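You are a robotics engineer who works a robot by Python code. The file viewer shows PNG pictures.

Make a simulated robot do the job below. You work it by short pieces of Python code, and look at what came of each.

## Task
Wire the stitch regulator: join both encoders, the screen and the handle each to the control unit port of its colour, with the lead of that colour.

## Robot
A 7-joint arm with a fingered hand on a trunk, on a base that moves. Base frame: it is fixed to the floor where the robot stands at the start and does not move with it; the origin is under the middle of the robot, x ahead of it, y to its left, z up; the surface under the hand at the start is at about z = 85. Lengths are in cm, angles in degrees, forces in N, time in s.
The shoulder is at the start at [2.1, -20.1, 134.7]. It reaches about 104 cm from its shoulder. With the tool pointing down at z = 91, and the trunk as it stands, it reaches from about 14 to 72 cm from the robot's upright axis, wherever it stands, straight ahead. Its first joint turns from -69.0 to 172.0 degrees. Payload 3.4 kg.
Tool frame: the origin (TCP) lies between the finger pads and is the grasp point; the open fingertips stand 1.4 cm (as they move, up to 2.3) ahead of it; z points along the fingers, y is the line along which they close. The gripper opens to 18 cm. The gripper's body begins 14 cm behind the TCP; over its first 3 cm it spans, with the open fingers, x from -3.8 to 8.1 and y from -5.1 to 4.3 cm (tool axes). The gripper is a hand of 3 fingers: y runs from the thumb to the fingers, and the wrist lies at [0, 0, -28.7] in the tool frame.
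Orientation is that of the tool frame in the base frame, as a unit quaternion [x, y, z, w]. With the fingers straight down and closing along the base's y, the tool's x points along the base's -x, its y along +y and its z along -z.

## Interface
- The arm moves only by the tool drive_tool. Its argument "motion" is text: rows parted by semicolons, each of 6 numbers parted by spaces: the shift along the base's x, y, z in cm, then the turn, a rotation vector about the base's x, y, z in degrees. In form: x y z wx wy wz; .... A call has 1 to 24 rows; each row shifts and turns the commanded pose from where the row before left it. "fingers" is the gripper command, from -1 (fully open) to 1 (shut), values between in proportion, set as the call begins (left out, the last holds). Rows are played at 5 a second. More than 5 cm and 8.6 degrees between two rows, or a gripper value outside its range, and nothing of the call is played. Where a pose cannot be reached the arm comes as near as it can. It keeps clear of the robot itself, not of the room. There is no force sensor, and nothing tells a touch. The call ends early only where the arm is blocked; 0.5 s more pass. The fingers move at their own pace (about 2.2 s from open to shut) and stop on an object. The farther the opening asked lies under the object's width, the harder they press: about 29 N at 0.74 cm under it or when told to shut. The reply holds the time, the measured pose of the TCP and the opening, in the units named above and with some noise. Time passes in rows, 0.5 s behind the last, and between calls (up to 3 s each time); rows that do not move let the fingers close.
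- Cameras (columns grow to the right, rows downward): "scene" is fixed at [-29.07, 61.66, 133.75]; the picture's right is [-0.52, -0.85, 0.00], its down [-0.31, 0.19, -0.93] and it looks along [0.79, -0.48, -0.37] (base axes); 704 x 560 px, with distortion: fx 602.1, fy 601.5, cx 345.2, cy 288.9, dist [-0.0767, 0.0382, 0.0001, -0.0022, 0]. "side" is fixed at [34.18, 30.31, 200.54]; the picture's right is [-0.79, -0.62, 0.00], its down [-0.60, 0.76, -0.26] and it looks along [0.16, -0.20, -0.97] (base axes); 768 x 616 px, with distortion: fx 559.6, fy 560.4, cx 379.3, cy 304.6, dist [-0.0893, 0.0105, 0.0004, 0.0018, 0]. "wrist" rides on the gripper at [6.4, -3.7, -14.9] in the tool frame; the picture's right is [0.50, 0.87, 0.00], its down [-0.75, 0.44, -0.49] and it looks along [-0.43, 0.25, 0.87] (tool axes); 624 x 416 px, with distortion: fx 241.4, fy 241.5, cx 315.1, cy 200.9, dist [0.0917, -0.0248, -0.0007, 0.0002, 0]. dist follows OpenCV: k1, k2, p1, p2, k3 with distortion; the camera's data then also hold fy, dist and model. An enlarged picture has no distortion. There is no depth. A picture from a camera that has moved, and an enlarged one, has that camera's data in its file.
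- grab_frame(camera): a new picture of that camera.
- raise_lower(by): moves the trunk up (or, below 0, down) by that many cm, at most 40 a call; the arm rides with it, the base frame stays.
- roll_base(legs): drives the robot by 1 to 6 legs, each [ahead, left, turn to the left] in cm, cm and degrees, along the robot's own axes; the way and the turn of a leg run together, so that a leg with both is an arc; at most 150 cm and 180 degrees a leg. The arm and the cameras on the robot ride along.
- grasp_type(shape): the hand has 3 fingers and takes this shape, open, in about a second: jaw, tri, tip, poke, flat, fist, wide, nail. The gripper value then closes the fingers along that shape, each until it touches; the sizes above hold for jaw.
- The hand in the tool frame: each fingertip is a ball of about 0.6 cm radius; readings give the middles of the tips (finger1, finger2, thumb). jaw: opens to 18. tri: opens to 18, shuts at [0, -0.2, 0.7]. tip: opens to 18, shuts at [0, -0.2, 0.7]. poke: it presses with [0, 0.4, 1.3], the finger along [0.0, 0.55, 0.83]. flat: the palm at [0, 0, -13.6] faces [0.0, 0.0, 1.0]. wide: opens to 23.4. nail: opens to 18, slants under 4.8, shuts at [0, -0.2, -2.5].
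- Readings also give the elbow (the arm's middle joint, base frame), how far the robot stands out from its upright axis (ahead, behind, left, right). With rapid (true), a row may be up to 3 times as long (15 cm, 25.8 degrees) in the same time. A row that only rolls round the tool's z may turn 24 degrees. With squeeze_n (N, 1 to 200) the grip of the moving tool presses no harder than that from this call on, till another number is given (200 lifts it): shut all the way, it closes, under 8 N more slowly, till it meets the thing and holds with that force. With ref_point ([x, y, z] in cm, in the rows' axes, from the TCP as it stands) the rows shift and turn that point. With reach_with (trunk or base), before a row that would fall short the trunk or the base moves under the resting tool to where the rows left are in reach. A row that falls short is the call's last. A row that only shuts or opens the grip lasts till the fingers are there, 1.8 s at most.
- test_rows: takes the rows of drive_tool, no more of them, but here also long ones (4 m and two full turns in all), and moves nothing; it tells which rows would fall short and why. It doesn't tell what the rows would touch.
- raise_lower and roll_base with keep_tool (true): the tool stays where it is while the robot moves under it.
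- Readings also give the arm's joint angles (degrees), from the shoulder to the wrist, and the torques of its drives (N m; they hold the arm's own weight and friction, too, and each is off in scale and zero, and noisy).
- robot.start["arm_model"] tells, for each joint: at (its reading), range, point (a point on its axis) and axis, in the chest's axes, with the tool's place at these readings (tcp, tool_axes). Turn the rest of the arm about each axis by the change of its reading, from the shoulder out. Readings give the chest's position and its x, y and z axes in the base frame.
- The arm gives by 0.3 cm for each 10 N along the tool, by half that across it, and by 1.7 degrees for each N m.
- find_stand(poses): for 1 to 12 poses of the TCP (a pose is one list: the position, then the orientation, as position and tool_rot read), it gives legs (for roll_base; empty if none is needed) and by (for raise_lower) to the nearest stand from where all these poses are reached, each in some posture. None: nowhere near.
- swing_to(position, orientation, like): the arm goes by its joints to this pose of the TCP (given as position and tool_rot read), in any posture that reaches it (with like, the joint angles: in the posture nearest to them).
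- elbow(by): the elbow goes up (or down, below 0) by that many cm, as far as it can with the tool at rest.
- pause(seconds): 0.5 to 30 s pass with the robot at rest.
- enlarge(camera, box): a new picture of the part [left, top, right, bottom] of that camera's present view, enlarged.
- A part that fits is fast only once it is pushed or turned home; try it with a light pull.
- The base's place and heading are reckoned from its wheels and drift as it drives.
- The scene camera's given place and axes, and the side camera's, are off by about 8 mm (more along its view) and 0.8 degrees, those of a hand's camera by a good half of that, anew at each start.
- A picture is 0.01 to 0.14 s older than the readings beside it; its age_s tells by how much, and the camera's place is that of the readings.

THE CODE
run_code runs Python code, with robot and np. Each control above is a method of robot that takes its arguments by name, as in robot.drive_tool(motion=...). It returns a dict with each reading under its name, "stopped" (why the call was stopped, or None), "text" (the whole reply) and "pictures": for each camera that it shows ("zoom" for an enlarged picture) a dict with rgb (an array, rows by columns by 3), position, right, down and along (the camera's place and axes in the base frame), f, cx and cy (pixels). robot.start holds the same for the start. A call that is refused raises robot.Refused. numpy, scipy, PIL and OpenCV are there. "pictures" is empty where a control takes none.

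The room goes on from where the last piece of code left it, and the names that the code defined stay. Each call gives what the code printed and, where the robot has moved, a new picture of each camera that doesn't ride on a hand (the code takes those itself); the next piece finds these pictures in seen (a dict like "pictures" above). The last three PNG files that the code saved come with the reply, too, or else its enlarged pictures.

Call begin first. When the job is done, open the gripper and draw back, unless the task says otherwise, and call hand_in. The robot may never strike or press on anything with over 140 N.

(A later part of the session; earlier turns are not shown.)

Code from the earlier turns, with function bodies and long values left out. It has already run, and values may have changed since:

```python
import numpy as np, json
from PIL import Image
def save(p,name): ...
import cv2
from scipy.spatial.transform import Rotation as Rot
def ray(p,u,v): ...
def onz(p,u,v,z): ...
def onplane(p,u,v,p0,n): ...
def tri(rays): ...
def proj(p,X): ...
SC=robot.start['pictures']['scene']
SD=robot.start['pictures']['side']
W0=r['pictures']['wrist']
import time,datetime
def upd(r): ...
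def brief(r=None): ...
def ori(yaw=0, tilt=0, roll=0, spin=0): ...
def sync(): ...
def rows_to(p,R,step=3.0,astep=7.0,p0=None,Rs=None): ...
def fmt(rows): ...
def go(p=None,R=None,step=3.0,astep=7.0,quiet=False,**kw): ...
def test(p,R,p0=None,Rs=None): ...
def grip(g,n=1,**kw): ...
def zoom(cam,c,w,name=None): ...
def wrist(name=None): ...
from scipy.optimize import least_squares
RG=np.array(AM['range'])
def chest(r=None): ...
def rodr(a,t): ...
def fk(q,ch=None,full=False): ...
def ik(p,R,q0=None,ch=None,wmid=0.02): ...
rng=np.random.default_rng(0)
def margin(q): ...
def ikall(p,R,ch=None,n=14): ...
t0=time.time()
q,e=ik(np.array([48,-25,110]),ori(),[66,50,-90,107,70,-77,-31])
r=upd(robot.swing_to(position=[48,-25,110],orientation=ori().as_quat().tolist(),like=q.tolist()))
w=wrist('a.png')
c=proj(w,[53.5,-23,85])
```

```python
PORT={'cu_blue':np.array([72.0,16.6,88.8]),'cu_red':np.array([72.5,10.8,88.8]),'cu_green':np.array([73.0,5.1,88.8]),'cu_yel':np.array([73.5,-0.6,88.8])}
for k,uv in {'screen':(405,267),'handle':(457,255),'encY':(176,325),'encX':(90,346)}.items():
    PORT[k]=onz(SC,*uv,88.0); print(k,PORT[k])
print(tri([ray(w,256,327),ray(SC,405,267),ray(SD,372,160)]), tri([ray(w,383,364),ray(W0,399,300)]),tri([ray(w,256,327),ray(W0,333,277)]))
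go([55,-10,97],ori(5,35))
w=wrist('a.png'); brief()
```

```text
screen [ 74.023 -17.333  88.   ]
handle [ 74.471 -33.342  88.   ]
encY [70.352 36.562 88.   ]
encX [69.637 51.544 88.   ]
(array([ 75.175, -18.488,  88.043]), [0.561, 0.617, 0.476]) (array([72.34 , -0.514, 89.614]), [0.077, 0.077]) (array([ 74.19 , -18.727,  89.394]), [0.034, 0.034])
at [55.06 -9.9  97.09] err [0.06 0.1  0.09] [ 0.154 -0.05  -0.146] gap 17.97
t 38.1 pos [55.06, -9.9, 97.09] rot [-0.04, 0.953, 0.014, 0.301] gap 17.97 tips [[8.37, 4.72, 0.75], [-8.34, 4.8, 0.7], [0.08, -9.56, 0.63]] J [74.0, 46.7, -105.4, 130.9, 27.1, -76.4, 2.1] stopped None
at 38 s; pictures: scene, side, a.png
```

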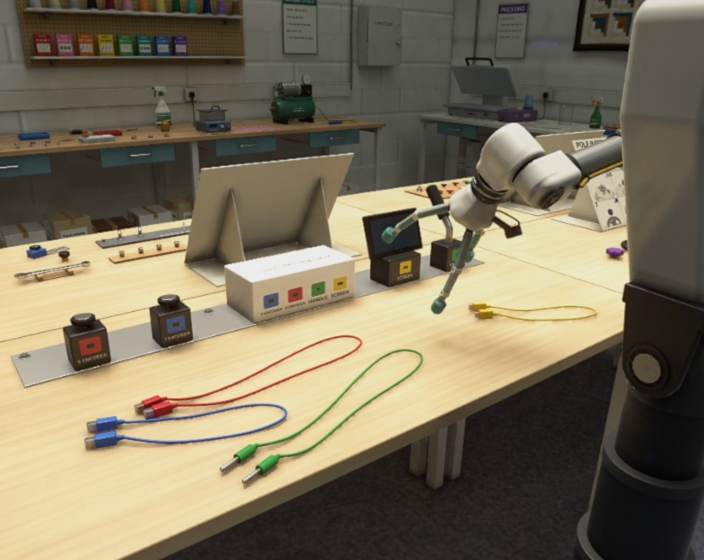

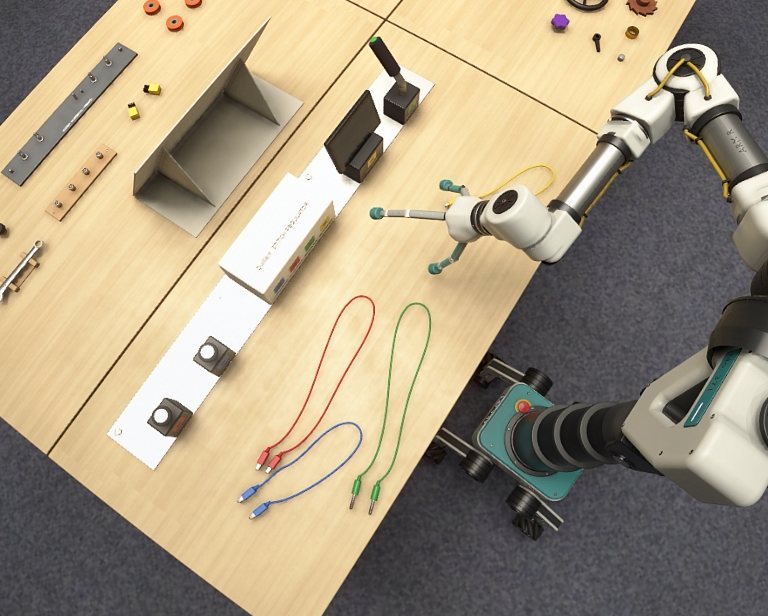

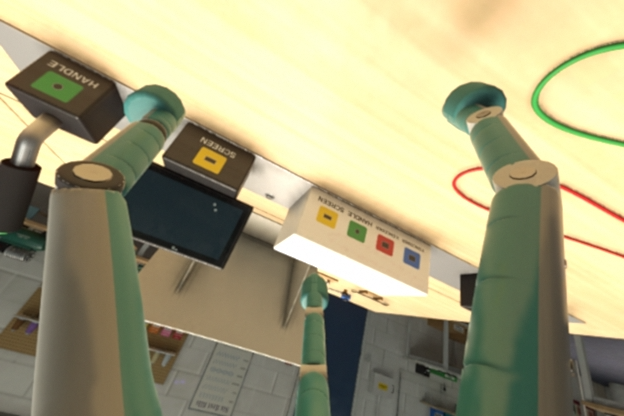

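```python
YAW=5.0
def pax(yaw=None):
    a=np.radians(YAW if yaw is None else yaw); return np.array([np.cos(a),np.sin(a),0]),np.array([-np.sin(a),np.cos(a),0]),np.array([0,0,1.])
PORT['screen']=np.array([74.6,-18.7,89.2]); PORT['handle']=np.array([75.5,-35,89.2]); PORT['cu_yel']=np.array([72.7,-0.55,89.2])
for i,k in enumerate(['cu_green','cu_red','cu_blue']): PORT[k]=PORT['cu_yel']+pax()[1]*5.7*(i+1)
COL={'cu_blue':'b','cu_red':'r','cu_green':'g','cu_yel':'y','screen':'y','handle':'g','encY':'b','encX':'r'}
def projN(p,X):
    X=np.asarray(X,float)-p['position']; z=X@p['along']; x=X@p['right']/z; y=X@p['down']/z
    if 'dist' in p:
        k1,k2,p1,p2,k3=p['dist']; r2=x*x+y*y; s=1+k1*r2+k2*r2*r2
        x,y=x*s+2*p1*x*y+p2*(r2+2*x*x), y*s+p1*(r2+2*y*y)+2*p2*x*y
    return p['cx']+p['f']*x,p['cy']+p.get('fy',p['f'])*y
def rectify(p,C,eu,ev,hw,hh,s):
    u=np.arange(-hw,hw,s); v=np.arange(-hh,hh,s); U,V=np.meshgrid(u,v)
    X=C+U[...,None]*eu+V[...,None]*ev; a,b=projN(p,X)
    return cv2.remap(p['rgb'],a.astype('f4'),b.astype('f4'),cv2.INTER_LINEAR)
def cmask(im,c):
    h=cv2.cvtColor(cv2.GaussianBlur(im,(0,0),1.0),cv2.COLOR_RGB2HSV).astype(int); H,S,V=h[...,0],h[...,1],h[...,2]
    if c=='r': return ((H<9)|(H>170))&(S>130)&(V>50)
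    if c=='g': return (H>38)&(H<75)&(S>85)&(V>40)
    if c=='b': return (H>100)&(H<125)&(S>55)&(V>45)
    if c=='y': return (H>17)&(H<33)&(S>165)&(V>90)
def zoomat(cam,X,cm,name=None,base=None):
    b=base or (wrist() if cam=='wrist' else {'scene':SC,'side':SD}[cam]); c=proj(b,X); d=(np.array(X)-b['position'])@b['along']
    W,H={'scene':(704,560),'side':(768,616),'wrist':(624,416)}[cam]
    if d<1 or not(5<c[0]<W-5 and 5<c[1]<H-5): return None
    w=min(W,max(W/6,cm*b['f']/d*W/H)); return zoom(cam,c,w,name)
def findport(p,k,C=None):
    n,t,u=pax(); C=PORT[k] if C is None else C; s=0.02; hw,hh=3.2,2.8
    im=rectify(p,C,-t,-u,hw,hh,s); m=cmask(im,COL[k]).astype('u1')
    m=cv2.morphologyEx(m,cv2.MORPH_OPEN,np.ones((3,3),'u1'))
    cs,_=cv2.findContours(m,cv2.RETR_EXTERNAL,cv2.CHAIN_APPROX_NONE)
    if not cs: return None,im
    c=max(cs,key=cv2.contourArea); A=cv2.contourArea(c)*s*s; rect=cv2.minAreaRect(c); Ar=rect[1][0]*rect[1][1]*s*s
    M=cv2.moments(c)
    if A<4: return None,im
    cx,cy=M['m10']/M['m00'],M['m01']/M['m00']; im=im.copy(); cv2.drawContours(im,[c],-1,(255,0,255),1); cv2.drawMarker(im,(int(round(cx)),int(round(cy))),(255,255,255),0,14,1)
    X=C-t*(cx*s-hw)-u*(cy*s-hh)
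    ok=A/Ar>0.93 and 6.5<A<11.5
    cv2.putText(im,'%s %.2f %.2f %s'%(k,A,A/Ar,ok),(3,14),0,0.5,(255,0,255),1)
    return (X if ok else None),im
OBS=[]
def camR(p): return np.array([p['right'],p['down'],p['along']]).T
def observe(keys,cam='wrist',tag=None):
    ims=[]; b=wrist() if cam=='wrist' else None
    for k in keys:
        p=zoomat(cam,PORT[k],7.5,base=b)
        if p is None: continue
        X,im=findport(p,k); ims.append(im)
        if X is not None:
            d=camR(p).T@(X-p['position']); OBS.append(dict(k=k,cam=cam,o=p['position'].copy(),R=camR(p),xy=d[:2]/d[2],tag=tag,X=X)); print(k,X,end='; ')
    print(); return ims
def sheet(ims,name,n=4):
    h=max(i.shape[0] for i in ims); w=max(i.shape[1] for i in ims); rows=(len(ims)+n-1)//n
    S=np.zeros((h*rows,w*min(n,len(ims)),3),'u1')
    for j,i in enumerate(ims): S[j//n*h:j//n*h+i.shape[0],j%n*w:j%n*w+i.shape[1]]=i
    Image.fromarray(S).save(name)
K6=['cu_blue','cu_red','cu_green','cu_yel','screen','handle']
ims=observe(K6,tag=0); sheet(ims,'a.png')
for i in range(3):
    p=wrist(); print(p['position'],p['along'])
```

```text
cu_blue [71.215 16.426 89.405]; cu_red [71.704 10.84  89.421]; cu_green [72.191  5.268 89.439]; cu_yel [72.678 -0.299 89.452]; screen [ 74.604 -18.75   89.356]; handle [ 75.528 -35.317  89.667]; 
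[ 41.79 -15.09 105.5 ] [ 0.825  0.32  -0.467]
[ 41.79 -15.09 105.5 ] [ 0.825  0.32  -0.467]
[ 41.79 -15.09 105.5 ] [ 0.825  0.32  -0.467]
at 38 s; pictures: a.png
```

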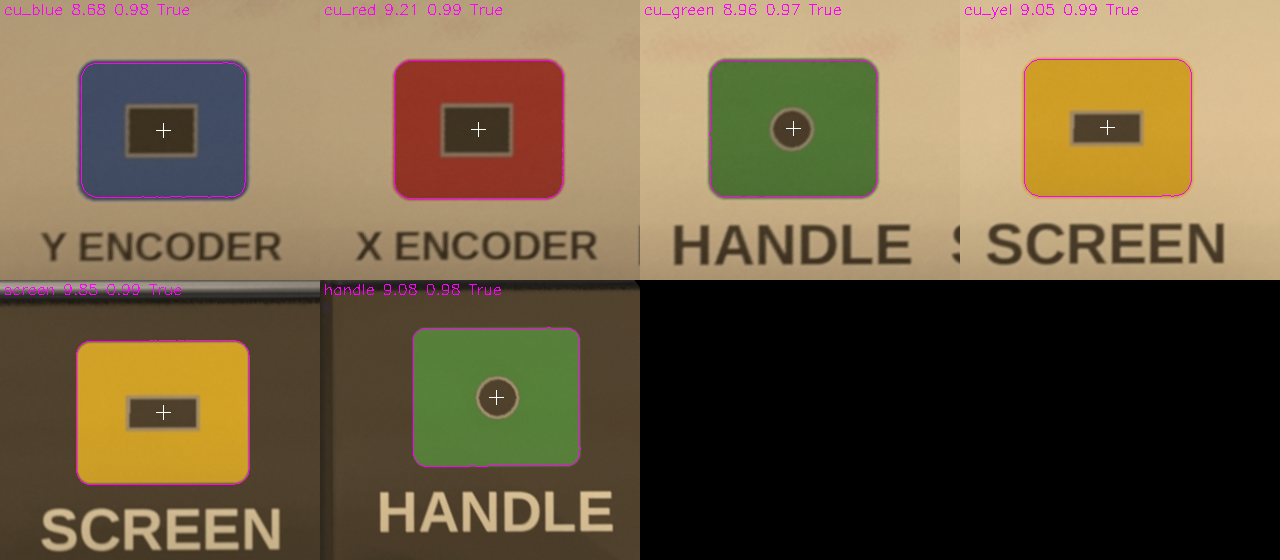

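```python
poses=[([60,2,98],ori(5,35)),([60,-22,98],ori(5,35)),([57,-28,101],ori(-10,45,0,40)),([57,-8,100],ori(5,35,0,80)),([57,0,101],ori(10,40,0,130)),([57,-15,101],ori(0,45,0,100)),([57,-8,100],ori(5,30,0,20)),([57,-8,100],ori(5,35,0,-50)),([57,-2,100],ori(5,40,0,-100)),([58,-5,101],ori(5,5,0,-30)),([57,-22,101],ori(5,10,0,0))]
allims=[]
for i,(p,R) in enumerate(poses):
    t=test(p,R)
    if 'would fall short' in t and 'none' not in t[:40].lower() and 'no row' not in t.lower():
        print(i,'skip',t[:200]); continue
    go(p,R); upd(robot.pause(seconds=0.5))
    allims+=observe(K6,tag=i+1)
print(t)
sheet([cv2.resize(i,None,fx=.5,fy=.5) for i in allims],'a.png',8)
```

```text
at [59.91  1.81 98.05] err [-0.09 -0.19  0.05] [ 0.006  0.053 -0.07 ] gap 17.97
cu_blue [71.23  16.255 89.651]; cu_red [71.712 10.738 89.669]; cu_green [72.194  5.231 89.679]; cu_yel [72.675 -0.267 89.689]; screen [ 74.598 -18.675  89.542]; 
at [ 59.73 -22.15  97.94] err [-0.27 -0.15 -0.06] [ 0.115  0.057 -0.035] gap 17.97
cu_red [71.709 10.775 89.396]; cu_green [72.199  5.181 89.414]; cu_yel [72.686 -0.395 89.429]; screen [ 74.606 -18.773  89.319]; 
at [ 57.04 -28.04 100.77] err [ 0.04 -0.04 -0.23] [ 0.175 -0.013 -0.201] gap 17.97
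cu_blue [71.241 16.129 89.399]; cu_red [71.724 10.603 89.413]; cu_green [72.209  5.061 89.445]; cu_yel [72.693 -0.47  89.451]; screen [ 74.6   -18.701  89.328]; handle [ 75.554 -35.612  89.721]; 
at [57.16 -8.03 99.92] err [ 0.16 -0.03 -0.08] [ 0.068 -0.129  0.172] gap 17.97
cu_blue [71.235 16.193 89.563]; cu_red [71.715 10.711 89.599]; cu_green [72.197  5.202 89.636]; cu_yel [72.679 -0.311 89.671]; 
at [ 56.89  -0.18 100.79] err [-0.11 -0.18 -0.21] [ 0.28  -0.234  0.088] gap 17.97
cu_blue [71.222 16.341 89.835]; cu_red [71.703 10.847 89.858]; cu_green [72.184  5.349 89.885]; cu_yel [72.665 -0.152 89.917]; screen [ 74.599 -18.685  89.572]; 
at [ 56.8  -15.03 100.89] err [-0.2  -0.03 -0.11] [ 0.296 -0.42  -0.379] gap 17.97
cu_blue [71.243 16.106 89.58 ]; cu_red [71.724 10.609 89.614]; cu_green [72.207  5.089 89.648]; cu_yel [72.69  -0.43  89.681]; screen [ 74.604 -18.746  89.479]; 
at [56.82 -8.11 99.8 ] err [-0.18 -0.11 -0.2 ] [ 0.081  0.217 -0.121] gap 17.97
cu_blue [71.218 16.384 89.451]; cu_red [71.707 10.802 89.463]; cu_green [72.194  5.23  89.48 ]; cu_yel [72.681 -0.331 89.491]; screen [ 74.607 -18.78   89.246]; 
at [56.84 -8.16 99.79] err [-0.16 -0.16 -0.21] [ 0.327 -0.018 -0.174] gap 17.97
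cu_green [72.182  5.369 89.471]; cu_yel [72.669 -0.197 89.469]; screen [ 74.602 -18.722  89.278]; handle [ 75.512 -35.137  89.601]; 
at [57.05 -2.   99.87] err [ 0.05  0.   -0.13] [0.327 0.015 0.027] gap 17.97
cu_red [71.693 10.958 89.602]; cu_green [72.178  5.416 89.623]; cu_yel [72.662 -0.11  89.637]; screen [ 74.594 -18.635  89.46 ]; handle [ 75.466 -34.611  89.911]; 
at [ 58.05  -5.15 100.81] err [ 0.05 -0.15 -0.19] [ 0.143  0.156 -0.088] gap 17.97
cu_blue [71.218 16.393 89.48 ]; cu_red [71.705 10.82  89.487]; cu_green [72.191  5.272 89.487]; cu_yel [72.675 -0.262 89.492]; screen [ 74.606 -18.766  89.186]; 
at [ 56.73 -22.22 100.94] err [-0.27 -0.22 -0.06] [-0.072  0.117 -0.286] gap 17.97
cu_red [71.692 10.973 89.325]; cu_green [72.183  5.364 89.344]; cu_yel [72.673 -0.237 89.358]; screen [ 74.598 -18.677  89.117]; handle [ 75.544 -35.508  89.65 ]; 
every row is in reach
fingertips at the last pose, as now bent (base frame): [[48.4, -18.0, 98.6], [64.9, -16.6, 101.6], [57.9, -31.7, 100.1]]
at 68 s; pictures: scene, side, a.png
```

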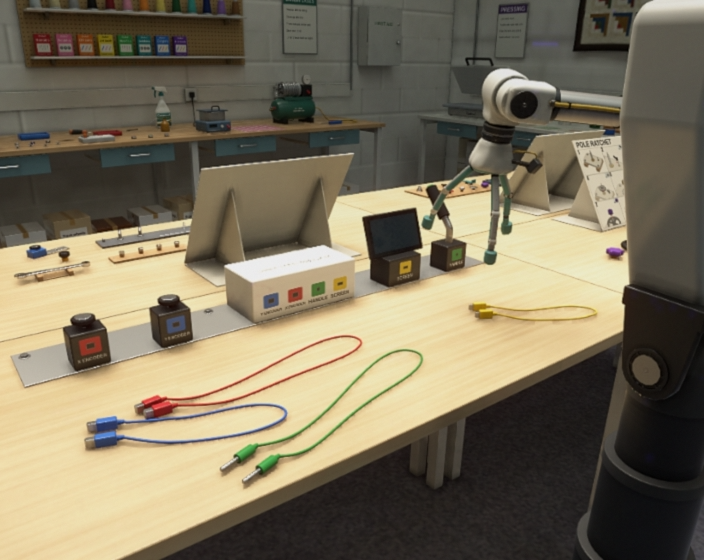

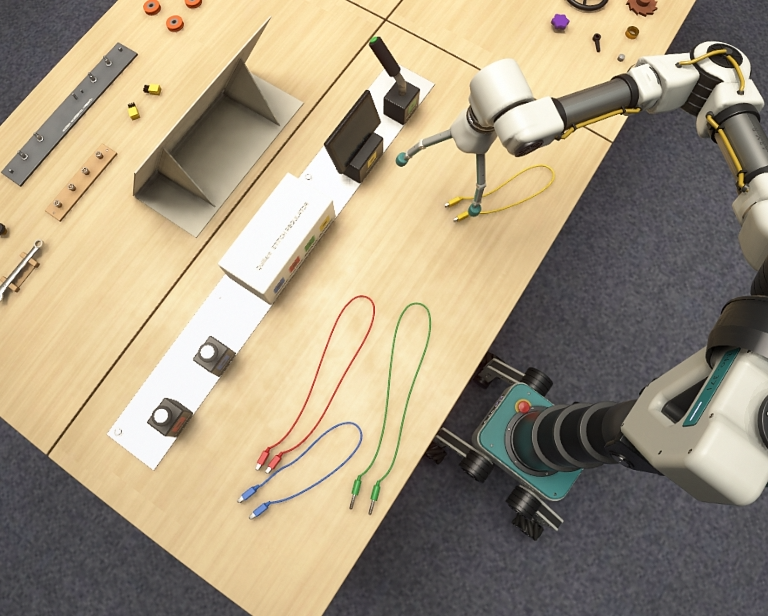

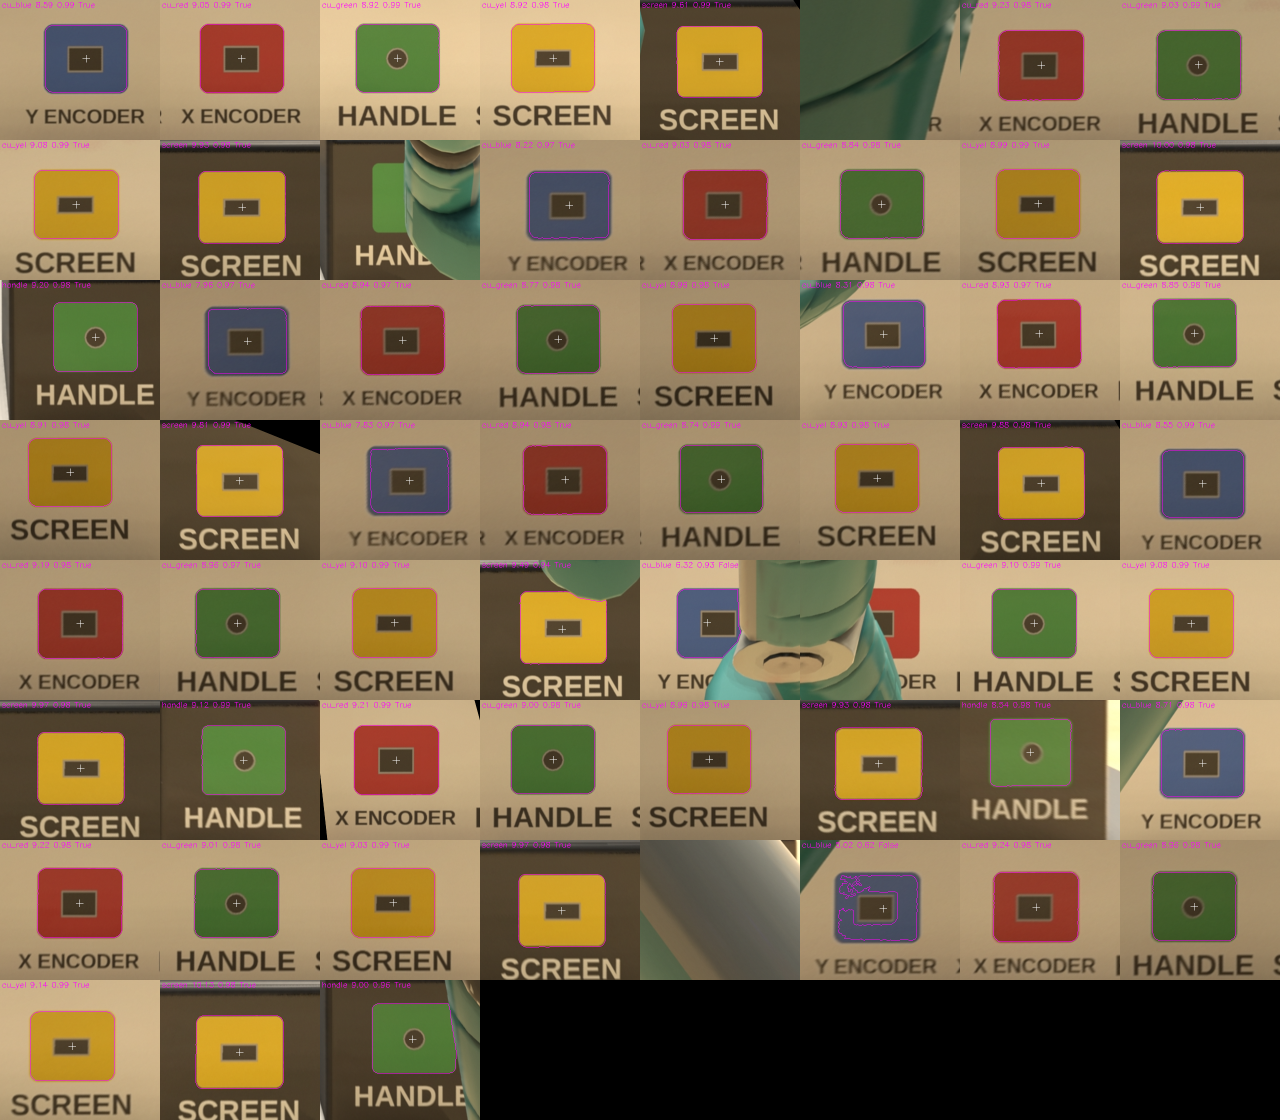

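```python
def ba(obs,keys,pervw=True):
    tags=sorted({o['tag'] for o in obs}); nk=len(keys)
    def f(x):
        dt,dr=x[:3],Rot.from_rotvec(x[3:6],degrees=True).as_matrix(); P=x[6:6+3*nk].reshape(-1,3); V=x[6+3*nk:].reshape(-1,6); res=[]
        for o in obs:
            v=V[tags.index(o['tag'])]; Rv=Rot.from_rotvec(v[3:],degrees=True).as_matrix()
            R=Rv@o['R']; c=o['o']+R@dt+v[:3]; d=(R@dr).T@(P[keys.index(o['k'])]-c)
            res+=list((d[:2]/d[2]-o['xy'])*d[2]/0.015)
        return np.r_[res,dt/0.4,x[3:6]/0.5,(V[:,:3]/0.04).ravel(),(V[:,3:]/0.08).ravel()]
    x0=np.r_[np.zeros(6),np.array([PORT[k] for k in keys]).ravel(),np.zeros(6*len(tags))]
    s=least_squares(f,x0,loss='soft_l1'); C=np.linalg.inv(s.jac.T@s.jac); sd=np.sqrt(np.diag(C))
    print('dt',s.x[:3],sd[:3],'dr',s.x[3:6],sd[3:6],'rms',np.sqrt(np.mean(s.fun[:2*len(obs)]**2))*0.015)
    P=s.x[6:6+3*nk].reshape(-1,3)
    for i,k in enumerate(keys): print(k,P[i],sd[6+3*i:9+3*i])
    print(s.x[6+3*nk:].reshape(-1,6))
    return s.x[:6],dict(zip(keys,P))
HE,PP=ba([o for o in OBS if o['cam']=='wrist'],K6)
```

```text
dt [ 0.226 -0.082 -0.126] [0.035 0.067 0.114] dr [-0.313 -0.362  0.154] [0.072 0.062 0.114] rms 0.004796510891069694
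cu_blue [71.358 16.504 89.588] [0.1   0.085 0.107]
cu_red [71.839 10.931 89.581] [0.093 0.061 0.102]
cu_green [72.334  5.367 89.561] [0.086 0.044 0.099]
cu_yel [72.829 -0.202 89.539] [0.082 0.034 0.098]
screen [ 74.436 -18.744  89.504] [0.083 0.042 0.1  ]
handle [ 75.868 -35.669  89.498] [0.104 0.078 0.113]
[[ 0.02   0.027 -0.003  0.003 -0.014 -0.043]
 [-0.095 -0.003  0.003 -0.023  0.042  0.01 ]
 [ 0.003  0.021 -0.004  0.04   0.005 -0.003]
 [-0.036 -0.097  0.009  0.035  0.026  0.016]
 [ 0.002 -0.041  0.015  0.    -0.022 -0.002]
 [ 0.002 -0.011 -0.014 -0.042  0.013  0.005]
 [ 0.017  0.021 -0.028  0.003  0.01  -0.045]
 [ 0.039  0.048  0.006 -0.146 -0.1    0.045]
 [ 0.025 -0.023 -0.004 -0.025 -0.019  0.021]
 [-0.012  0.003 -0.02   0.029  0.069 -0.033]
 [-0.05  -0.     0.061  0.06   0.003  0.   ]
 [ 0.019  0.005 -0.001  0.005 -0.031 -0.014]]
at 68 s; pictures: none, as the robot has not moved
```

```python
PORT.update(PP)
def fixW(p):
    p=dict(p); R=camR(p); p['position']=p['position']+R@HE[:3]; R=R@Rot.from_rotvec(HE[3:6],degrees=True).as_matrix()
    p['right'],p['down'],p['along']=R.T; return p
P=np.array([50,5,105.]); v=P-SC['position']; az=np.degrees(np.arctan2(v[1],v[0])); el=np.degrees(np.arcsin(v[2]/np.linalg.norm(v))); print(az,el)
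Rv=ori(az,el); print(test(P,Rv))
```

```text
-35.62463579112779 -16.465251408328168
every row is in reach
fingertips at the last pose, as now bent (base frame): [[46.0, 13.6, 106.5], [59.1, 4.2, 101.8], [44.1, -2.8, 104.1]]
at 68 s; pictures: scene, side
```

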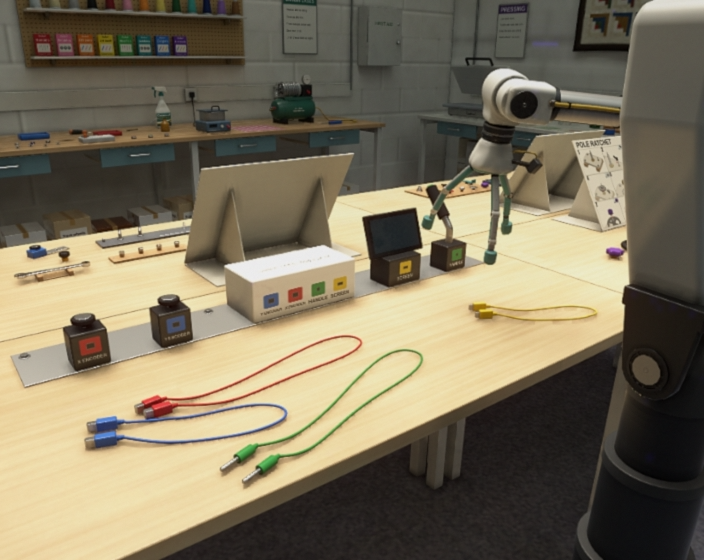

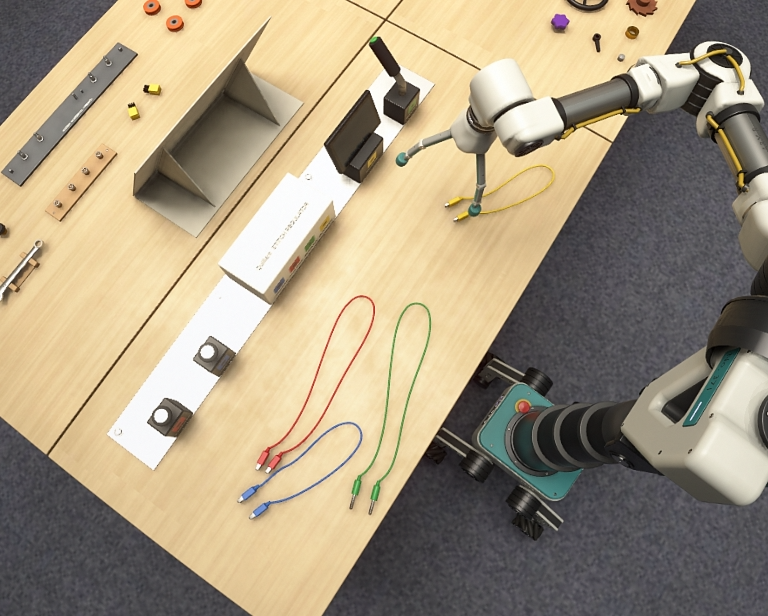

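```python
go(P,Rv)
ims=[];wims=[]
for sh in ['jaw','nail']:
    upd(robot.grasp_type(shape=sh))
    for g in [0.6,0.8]:
        grip(g,3)
        p=zoomat('scene',P+[0,0,2],10); ims.append(p['rgb'])
        b=wrist(); p=zoom('wrist',(315,195),130); wims.append(p['rgb'])
sheet(ims,'a.png',2); sheet(wims,'b.png',2); print(zoomat('scene',P+[0,0,2],10)['f'])
```

```text
at [ 49.92   5.08 104.95] err [-0.08  0.08 -0.05] [-0.352 -0.041  0.001] gap 17.97
gap 3.6 tips [[2.11, 1.18, 0.68], [-2.14, 1.2, 0.71], [0.01, -2.36, 0.65]] pos [50.02, 4.98, 104.92]
gap 1.76 tips [[1.32, 0.8, 0.67], [-1.28, 0.7, 0.71], [0.03, -1.51, 0.75]] pos [50.02, 4.99, 104.92]
gap 3.54 tips [[2.1, 1.24, -2.5], [-2.05, 1.17, -2.53], [-0.01, -2.34, -2.52]] pos [50.02, 4.98, 104.92]
gap 1.83 tips [[1.38, 0.83, -2.43], [-1.29, 0.8, -2.47], [-0.01, -1.43, -2.57]] pos [50.02, 4.98, 104.92]
3582.2
at 81 s; pictures: scene, side, a.png, b.png
```

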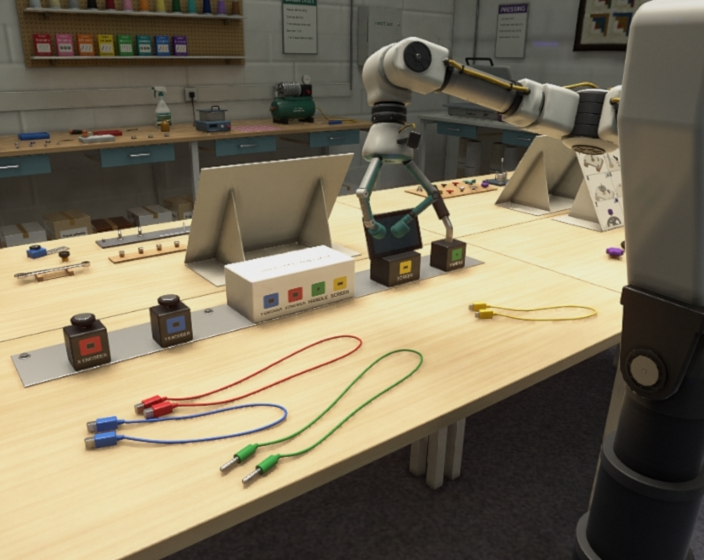

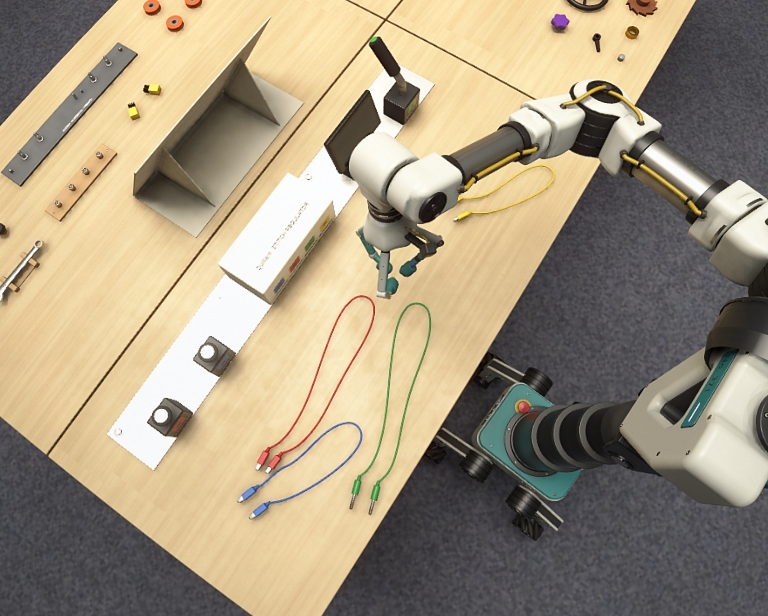

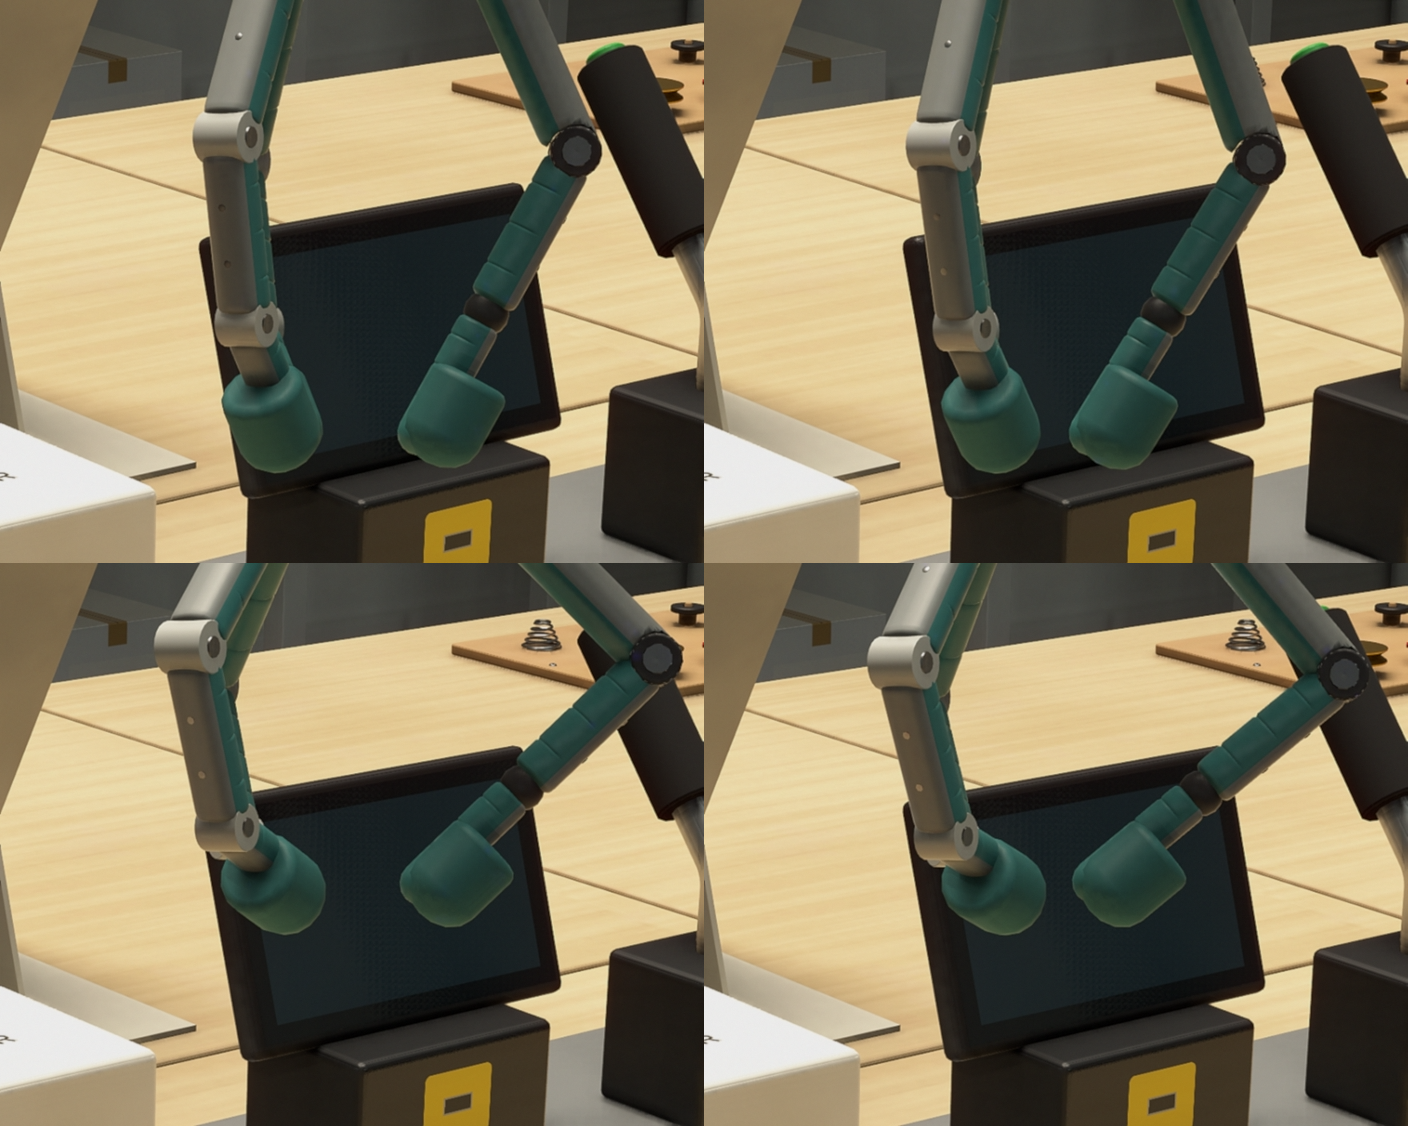

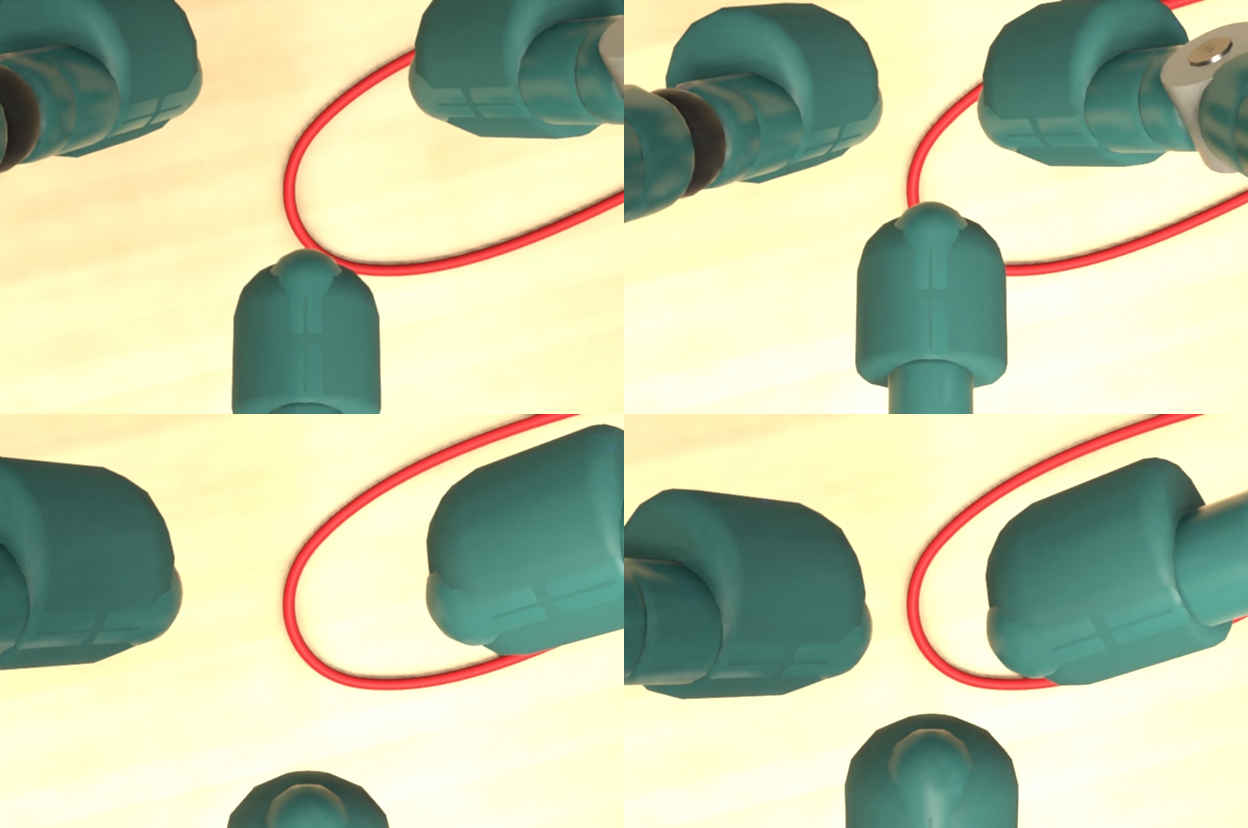

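```python
upd(robot.grasp_type(shape='jaw')); grip(0.7,3)
go([52,-4,92],ori(0,0))
go([52,-4,87.5],step=1.5)
for z in np.arange(87.2,85.7,-0.15):
    r=go([52,-4,z],quiet=True); print(round(z,2),r['position'],[t[2] for t in r['fingertips']],r['finger_gap'],r['joint torques'][:4])
    if r['position'][2]-z>0.3 or r['stopped']: break
zoomat('scene',[52,-4,86],8,'a.png')
```

```text
gap 2.78 tips [[1.7, 0.87, 0.73], [-1.72, 1.01, 0.7], [-0.02, -2.02, 0.72]] pos [50.02, 4.98, 104.92]
at [52.09 -4.12 91.85] err [ 0.09 -0.12 -0.15] [ 0.     0.    -0.115] gap 2.78
at [52.22 -4.08 87.29] err [ 0.22 -0.08 -0.21] [ 0.     0.115 -0.115] gap 2.78
87.2 [52.09, -3.94, 87.01] [0.61, 0.7, 0.72] 2.78 [23.88, -1.52, 10.01, 4.0]
87.05 [52.06, -4.04, 86.85] [0.61, 0.7, 0.72] 2.78 [23.73, -1.51, 10.56, 4.39]
86.9 [51.95, -3.96, 86.58] [0.61, 0.7, 0.72] 2.78 [24.05, -1.27, 10.03, 3.98]
86.75 [52.02, -4.04, 86.35] [0.61, 0.7, 0.72] 2.78 [24.28, -1.32, 10.51, 3.99]
86.6 [51.9, -4.23, 86.45] [0.61, 0.7, 0.72] 2.82 [23.36, -0.99, 9.72, 4.47]
86.45 [51.92, -4.24, 86.43] [0.61, 0.7, 0.72] 2.83 [21.55, -0.96, 8.83, 3.53]
86.3 [51.92, -4.22, 86.42] [0.61, 0.7, 0.72] 2.87 [20.09, -0.99, 6.79, 3.33]
86.15 [51.91, -3.93, 86.62] [0.65, 0.73, 0.72] 2.72 [19.58, -0.97, 6.72, 2.13]
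at 92 s; pictures: scene, side, a.png
```

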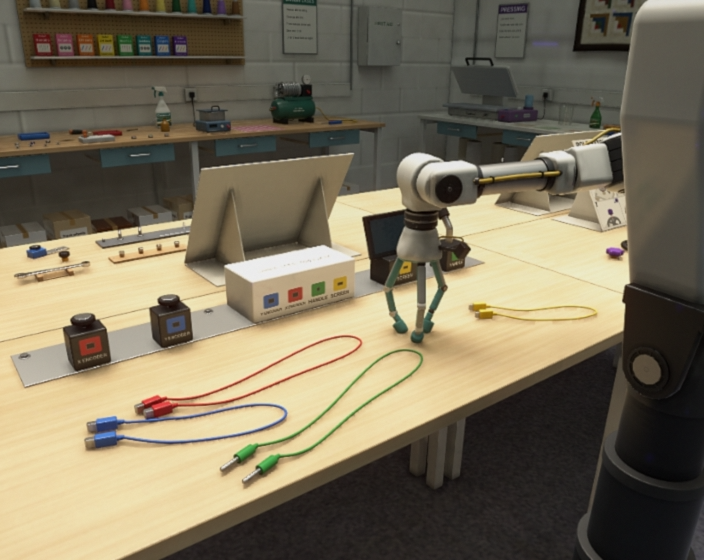

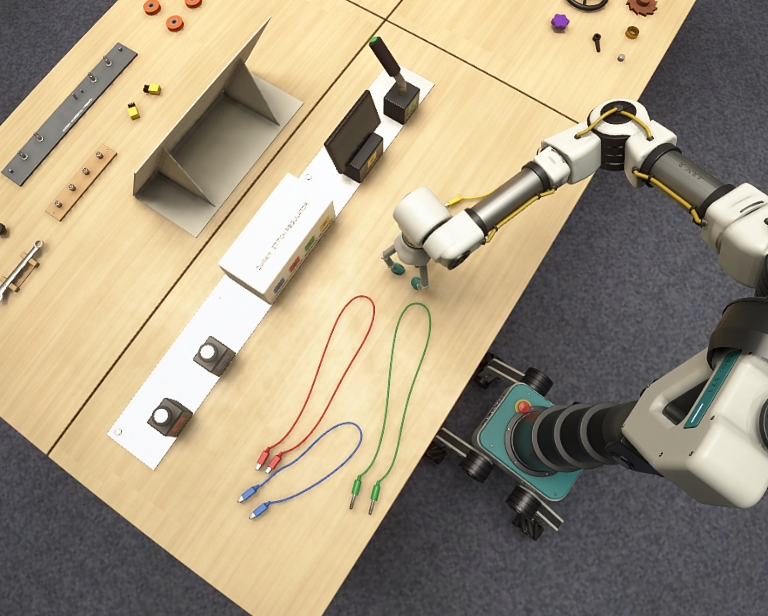

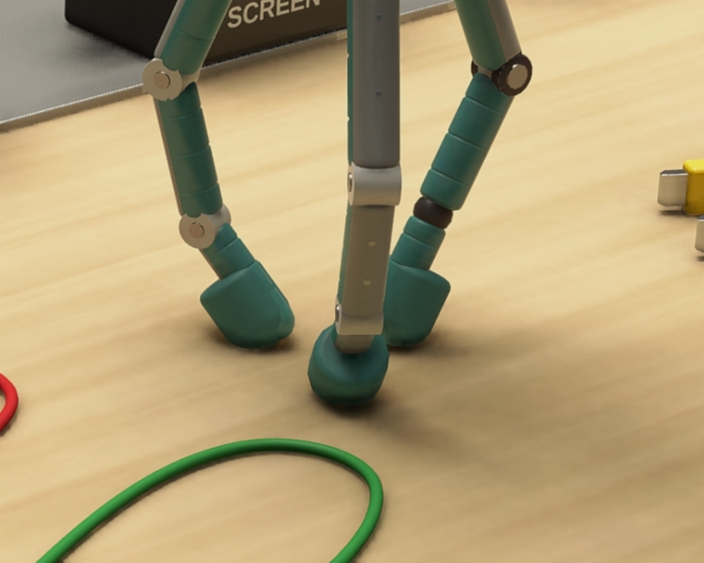

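```python
TZ=85.05
go([52,-4,93]); grip(-0.2,3)
YV=[]
C=np.array([52.8,-22.6,85.8])
for p,R in [([53,-22.5,90.5],ori(0,0,0,64)),([53,-22.5,92],ori(-26,25,0,30)),([53,-22.5,90.5],ori(0,0,0,-100))]:
    go([p[0],p[1],94],R,quiet=True); go(p,R); upd(robot.pause(seconds=0.5))
    YV.append(fixW(zoomat('wrist',C,7)))
sheet([v['rgb'] for v in YV],'a.png',2)
```

```text
at [51.96 -4.26 92.74] err [-0.04 -0.26 -0.26] [0. 0. 0.] gap 2.84
gap 10.72 tips [[5.14, 2.91, 0.75], [-5.19, 2.95, 0.74], [0.04, -5.96, 0.75]] pos [51.97, -4.25, 92.73]
at [ 53.   -22.61  90.44] err [ 0.   -0.11 -0.06] [ 0.061 -0.097 -0.147] gap 10.73
at [ 52.9  -22.58  91.85] err [-0.1  -0.08 -0.15] [ 0.009 -0.119 -0.231] gap 10.73
at [ 52.89 -22.48  90.37] err [-0.11  0.02 -0.13] [-0.133  0.337  0.022] gap 10.73
at 107 s; pictures: scene, side, a.png
```

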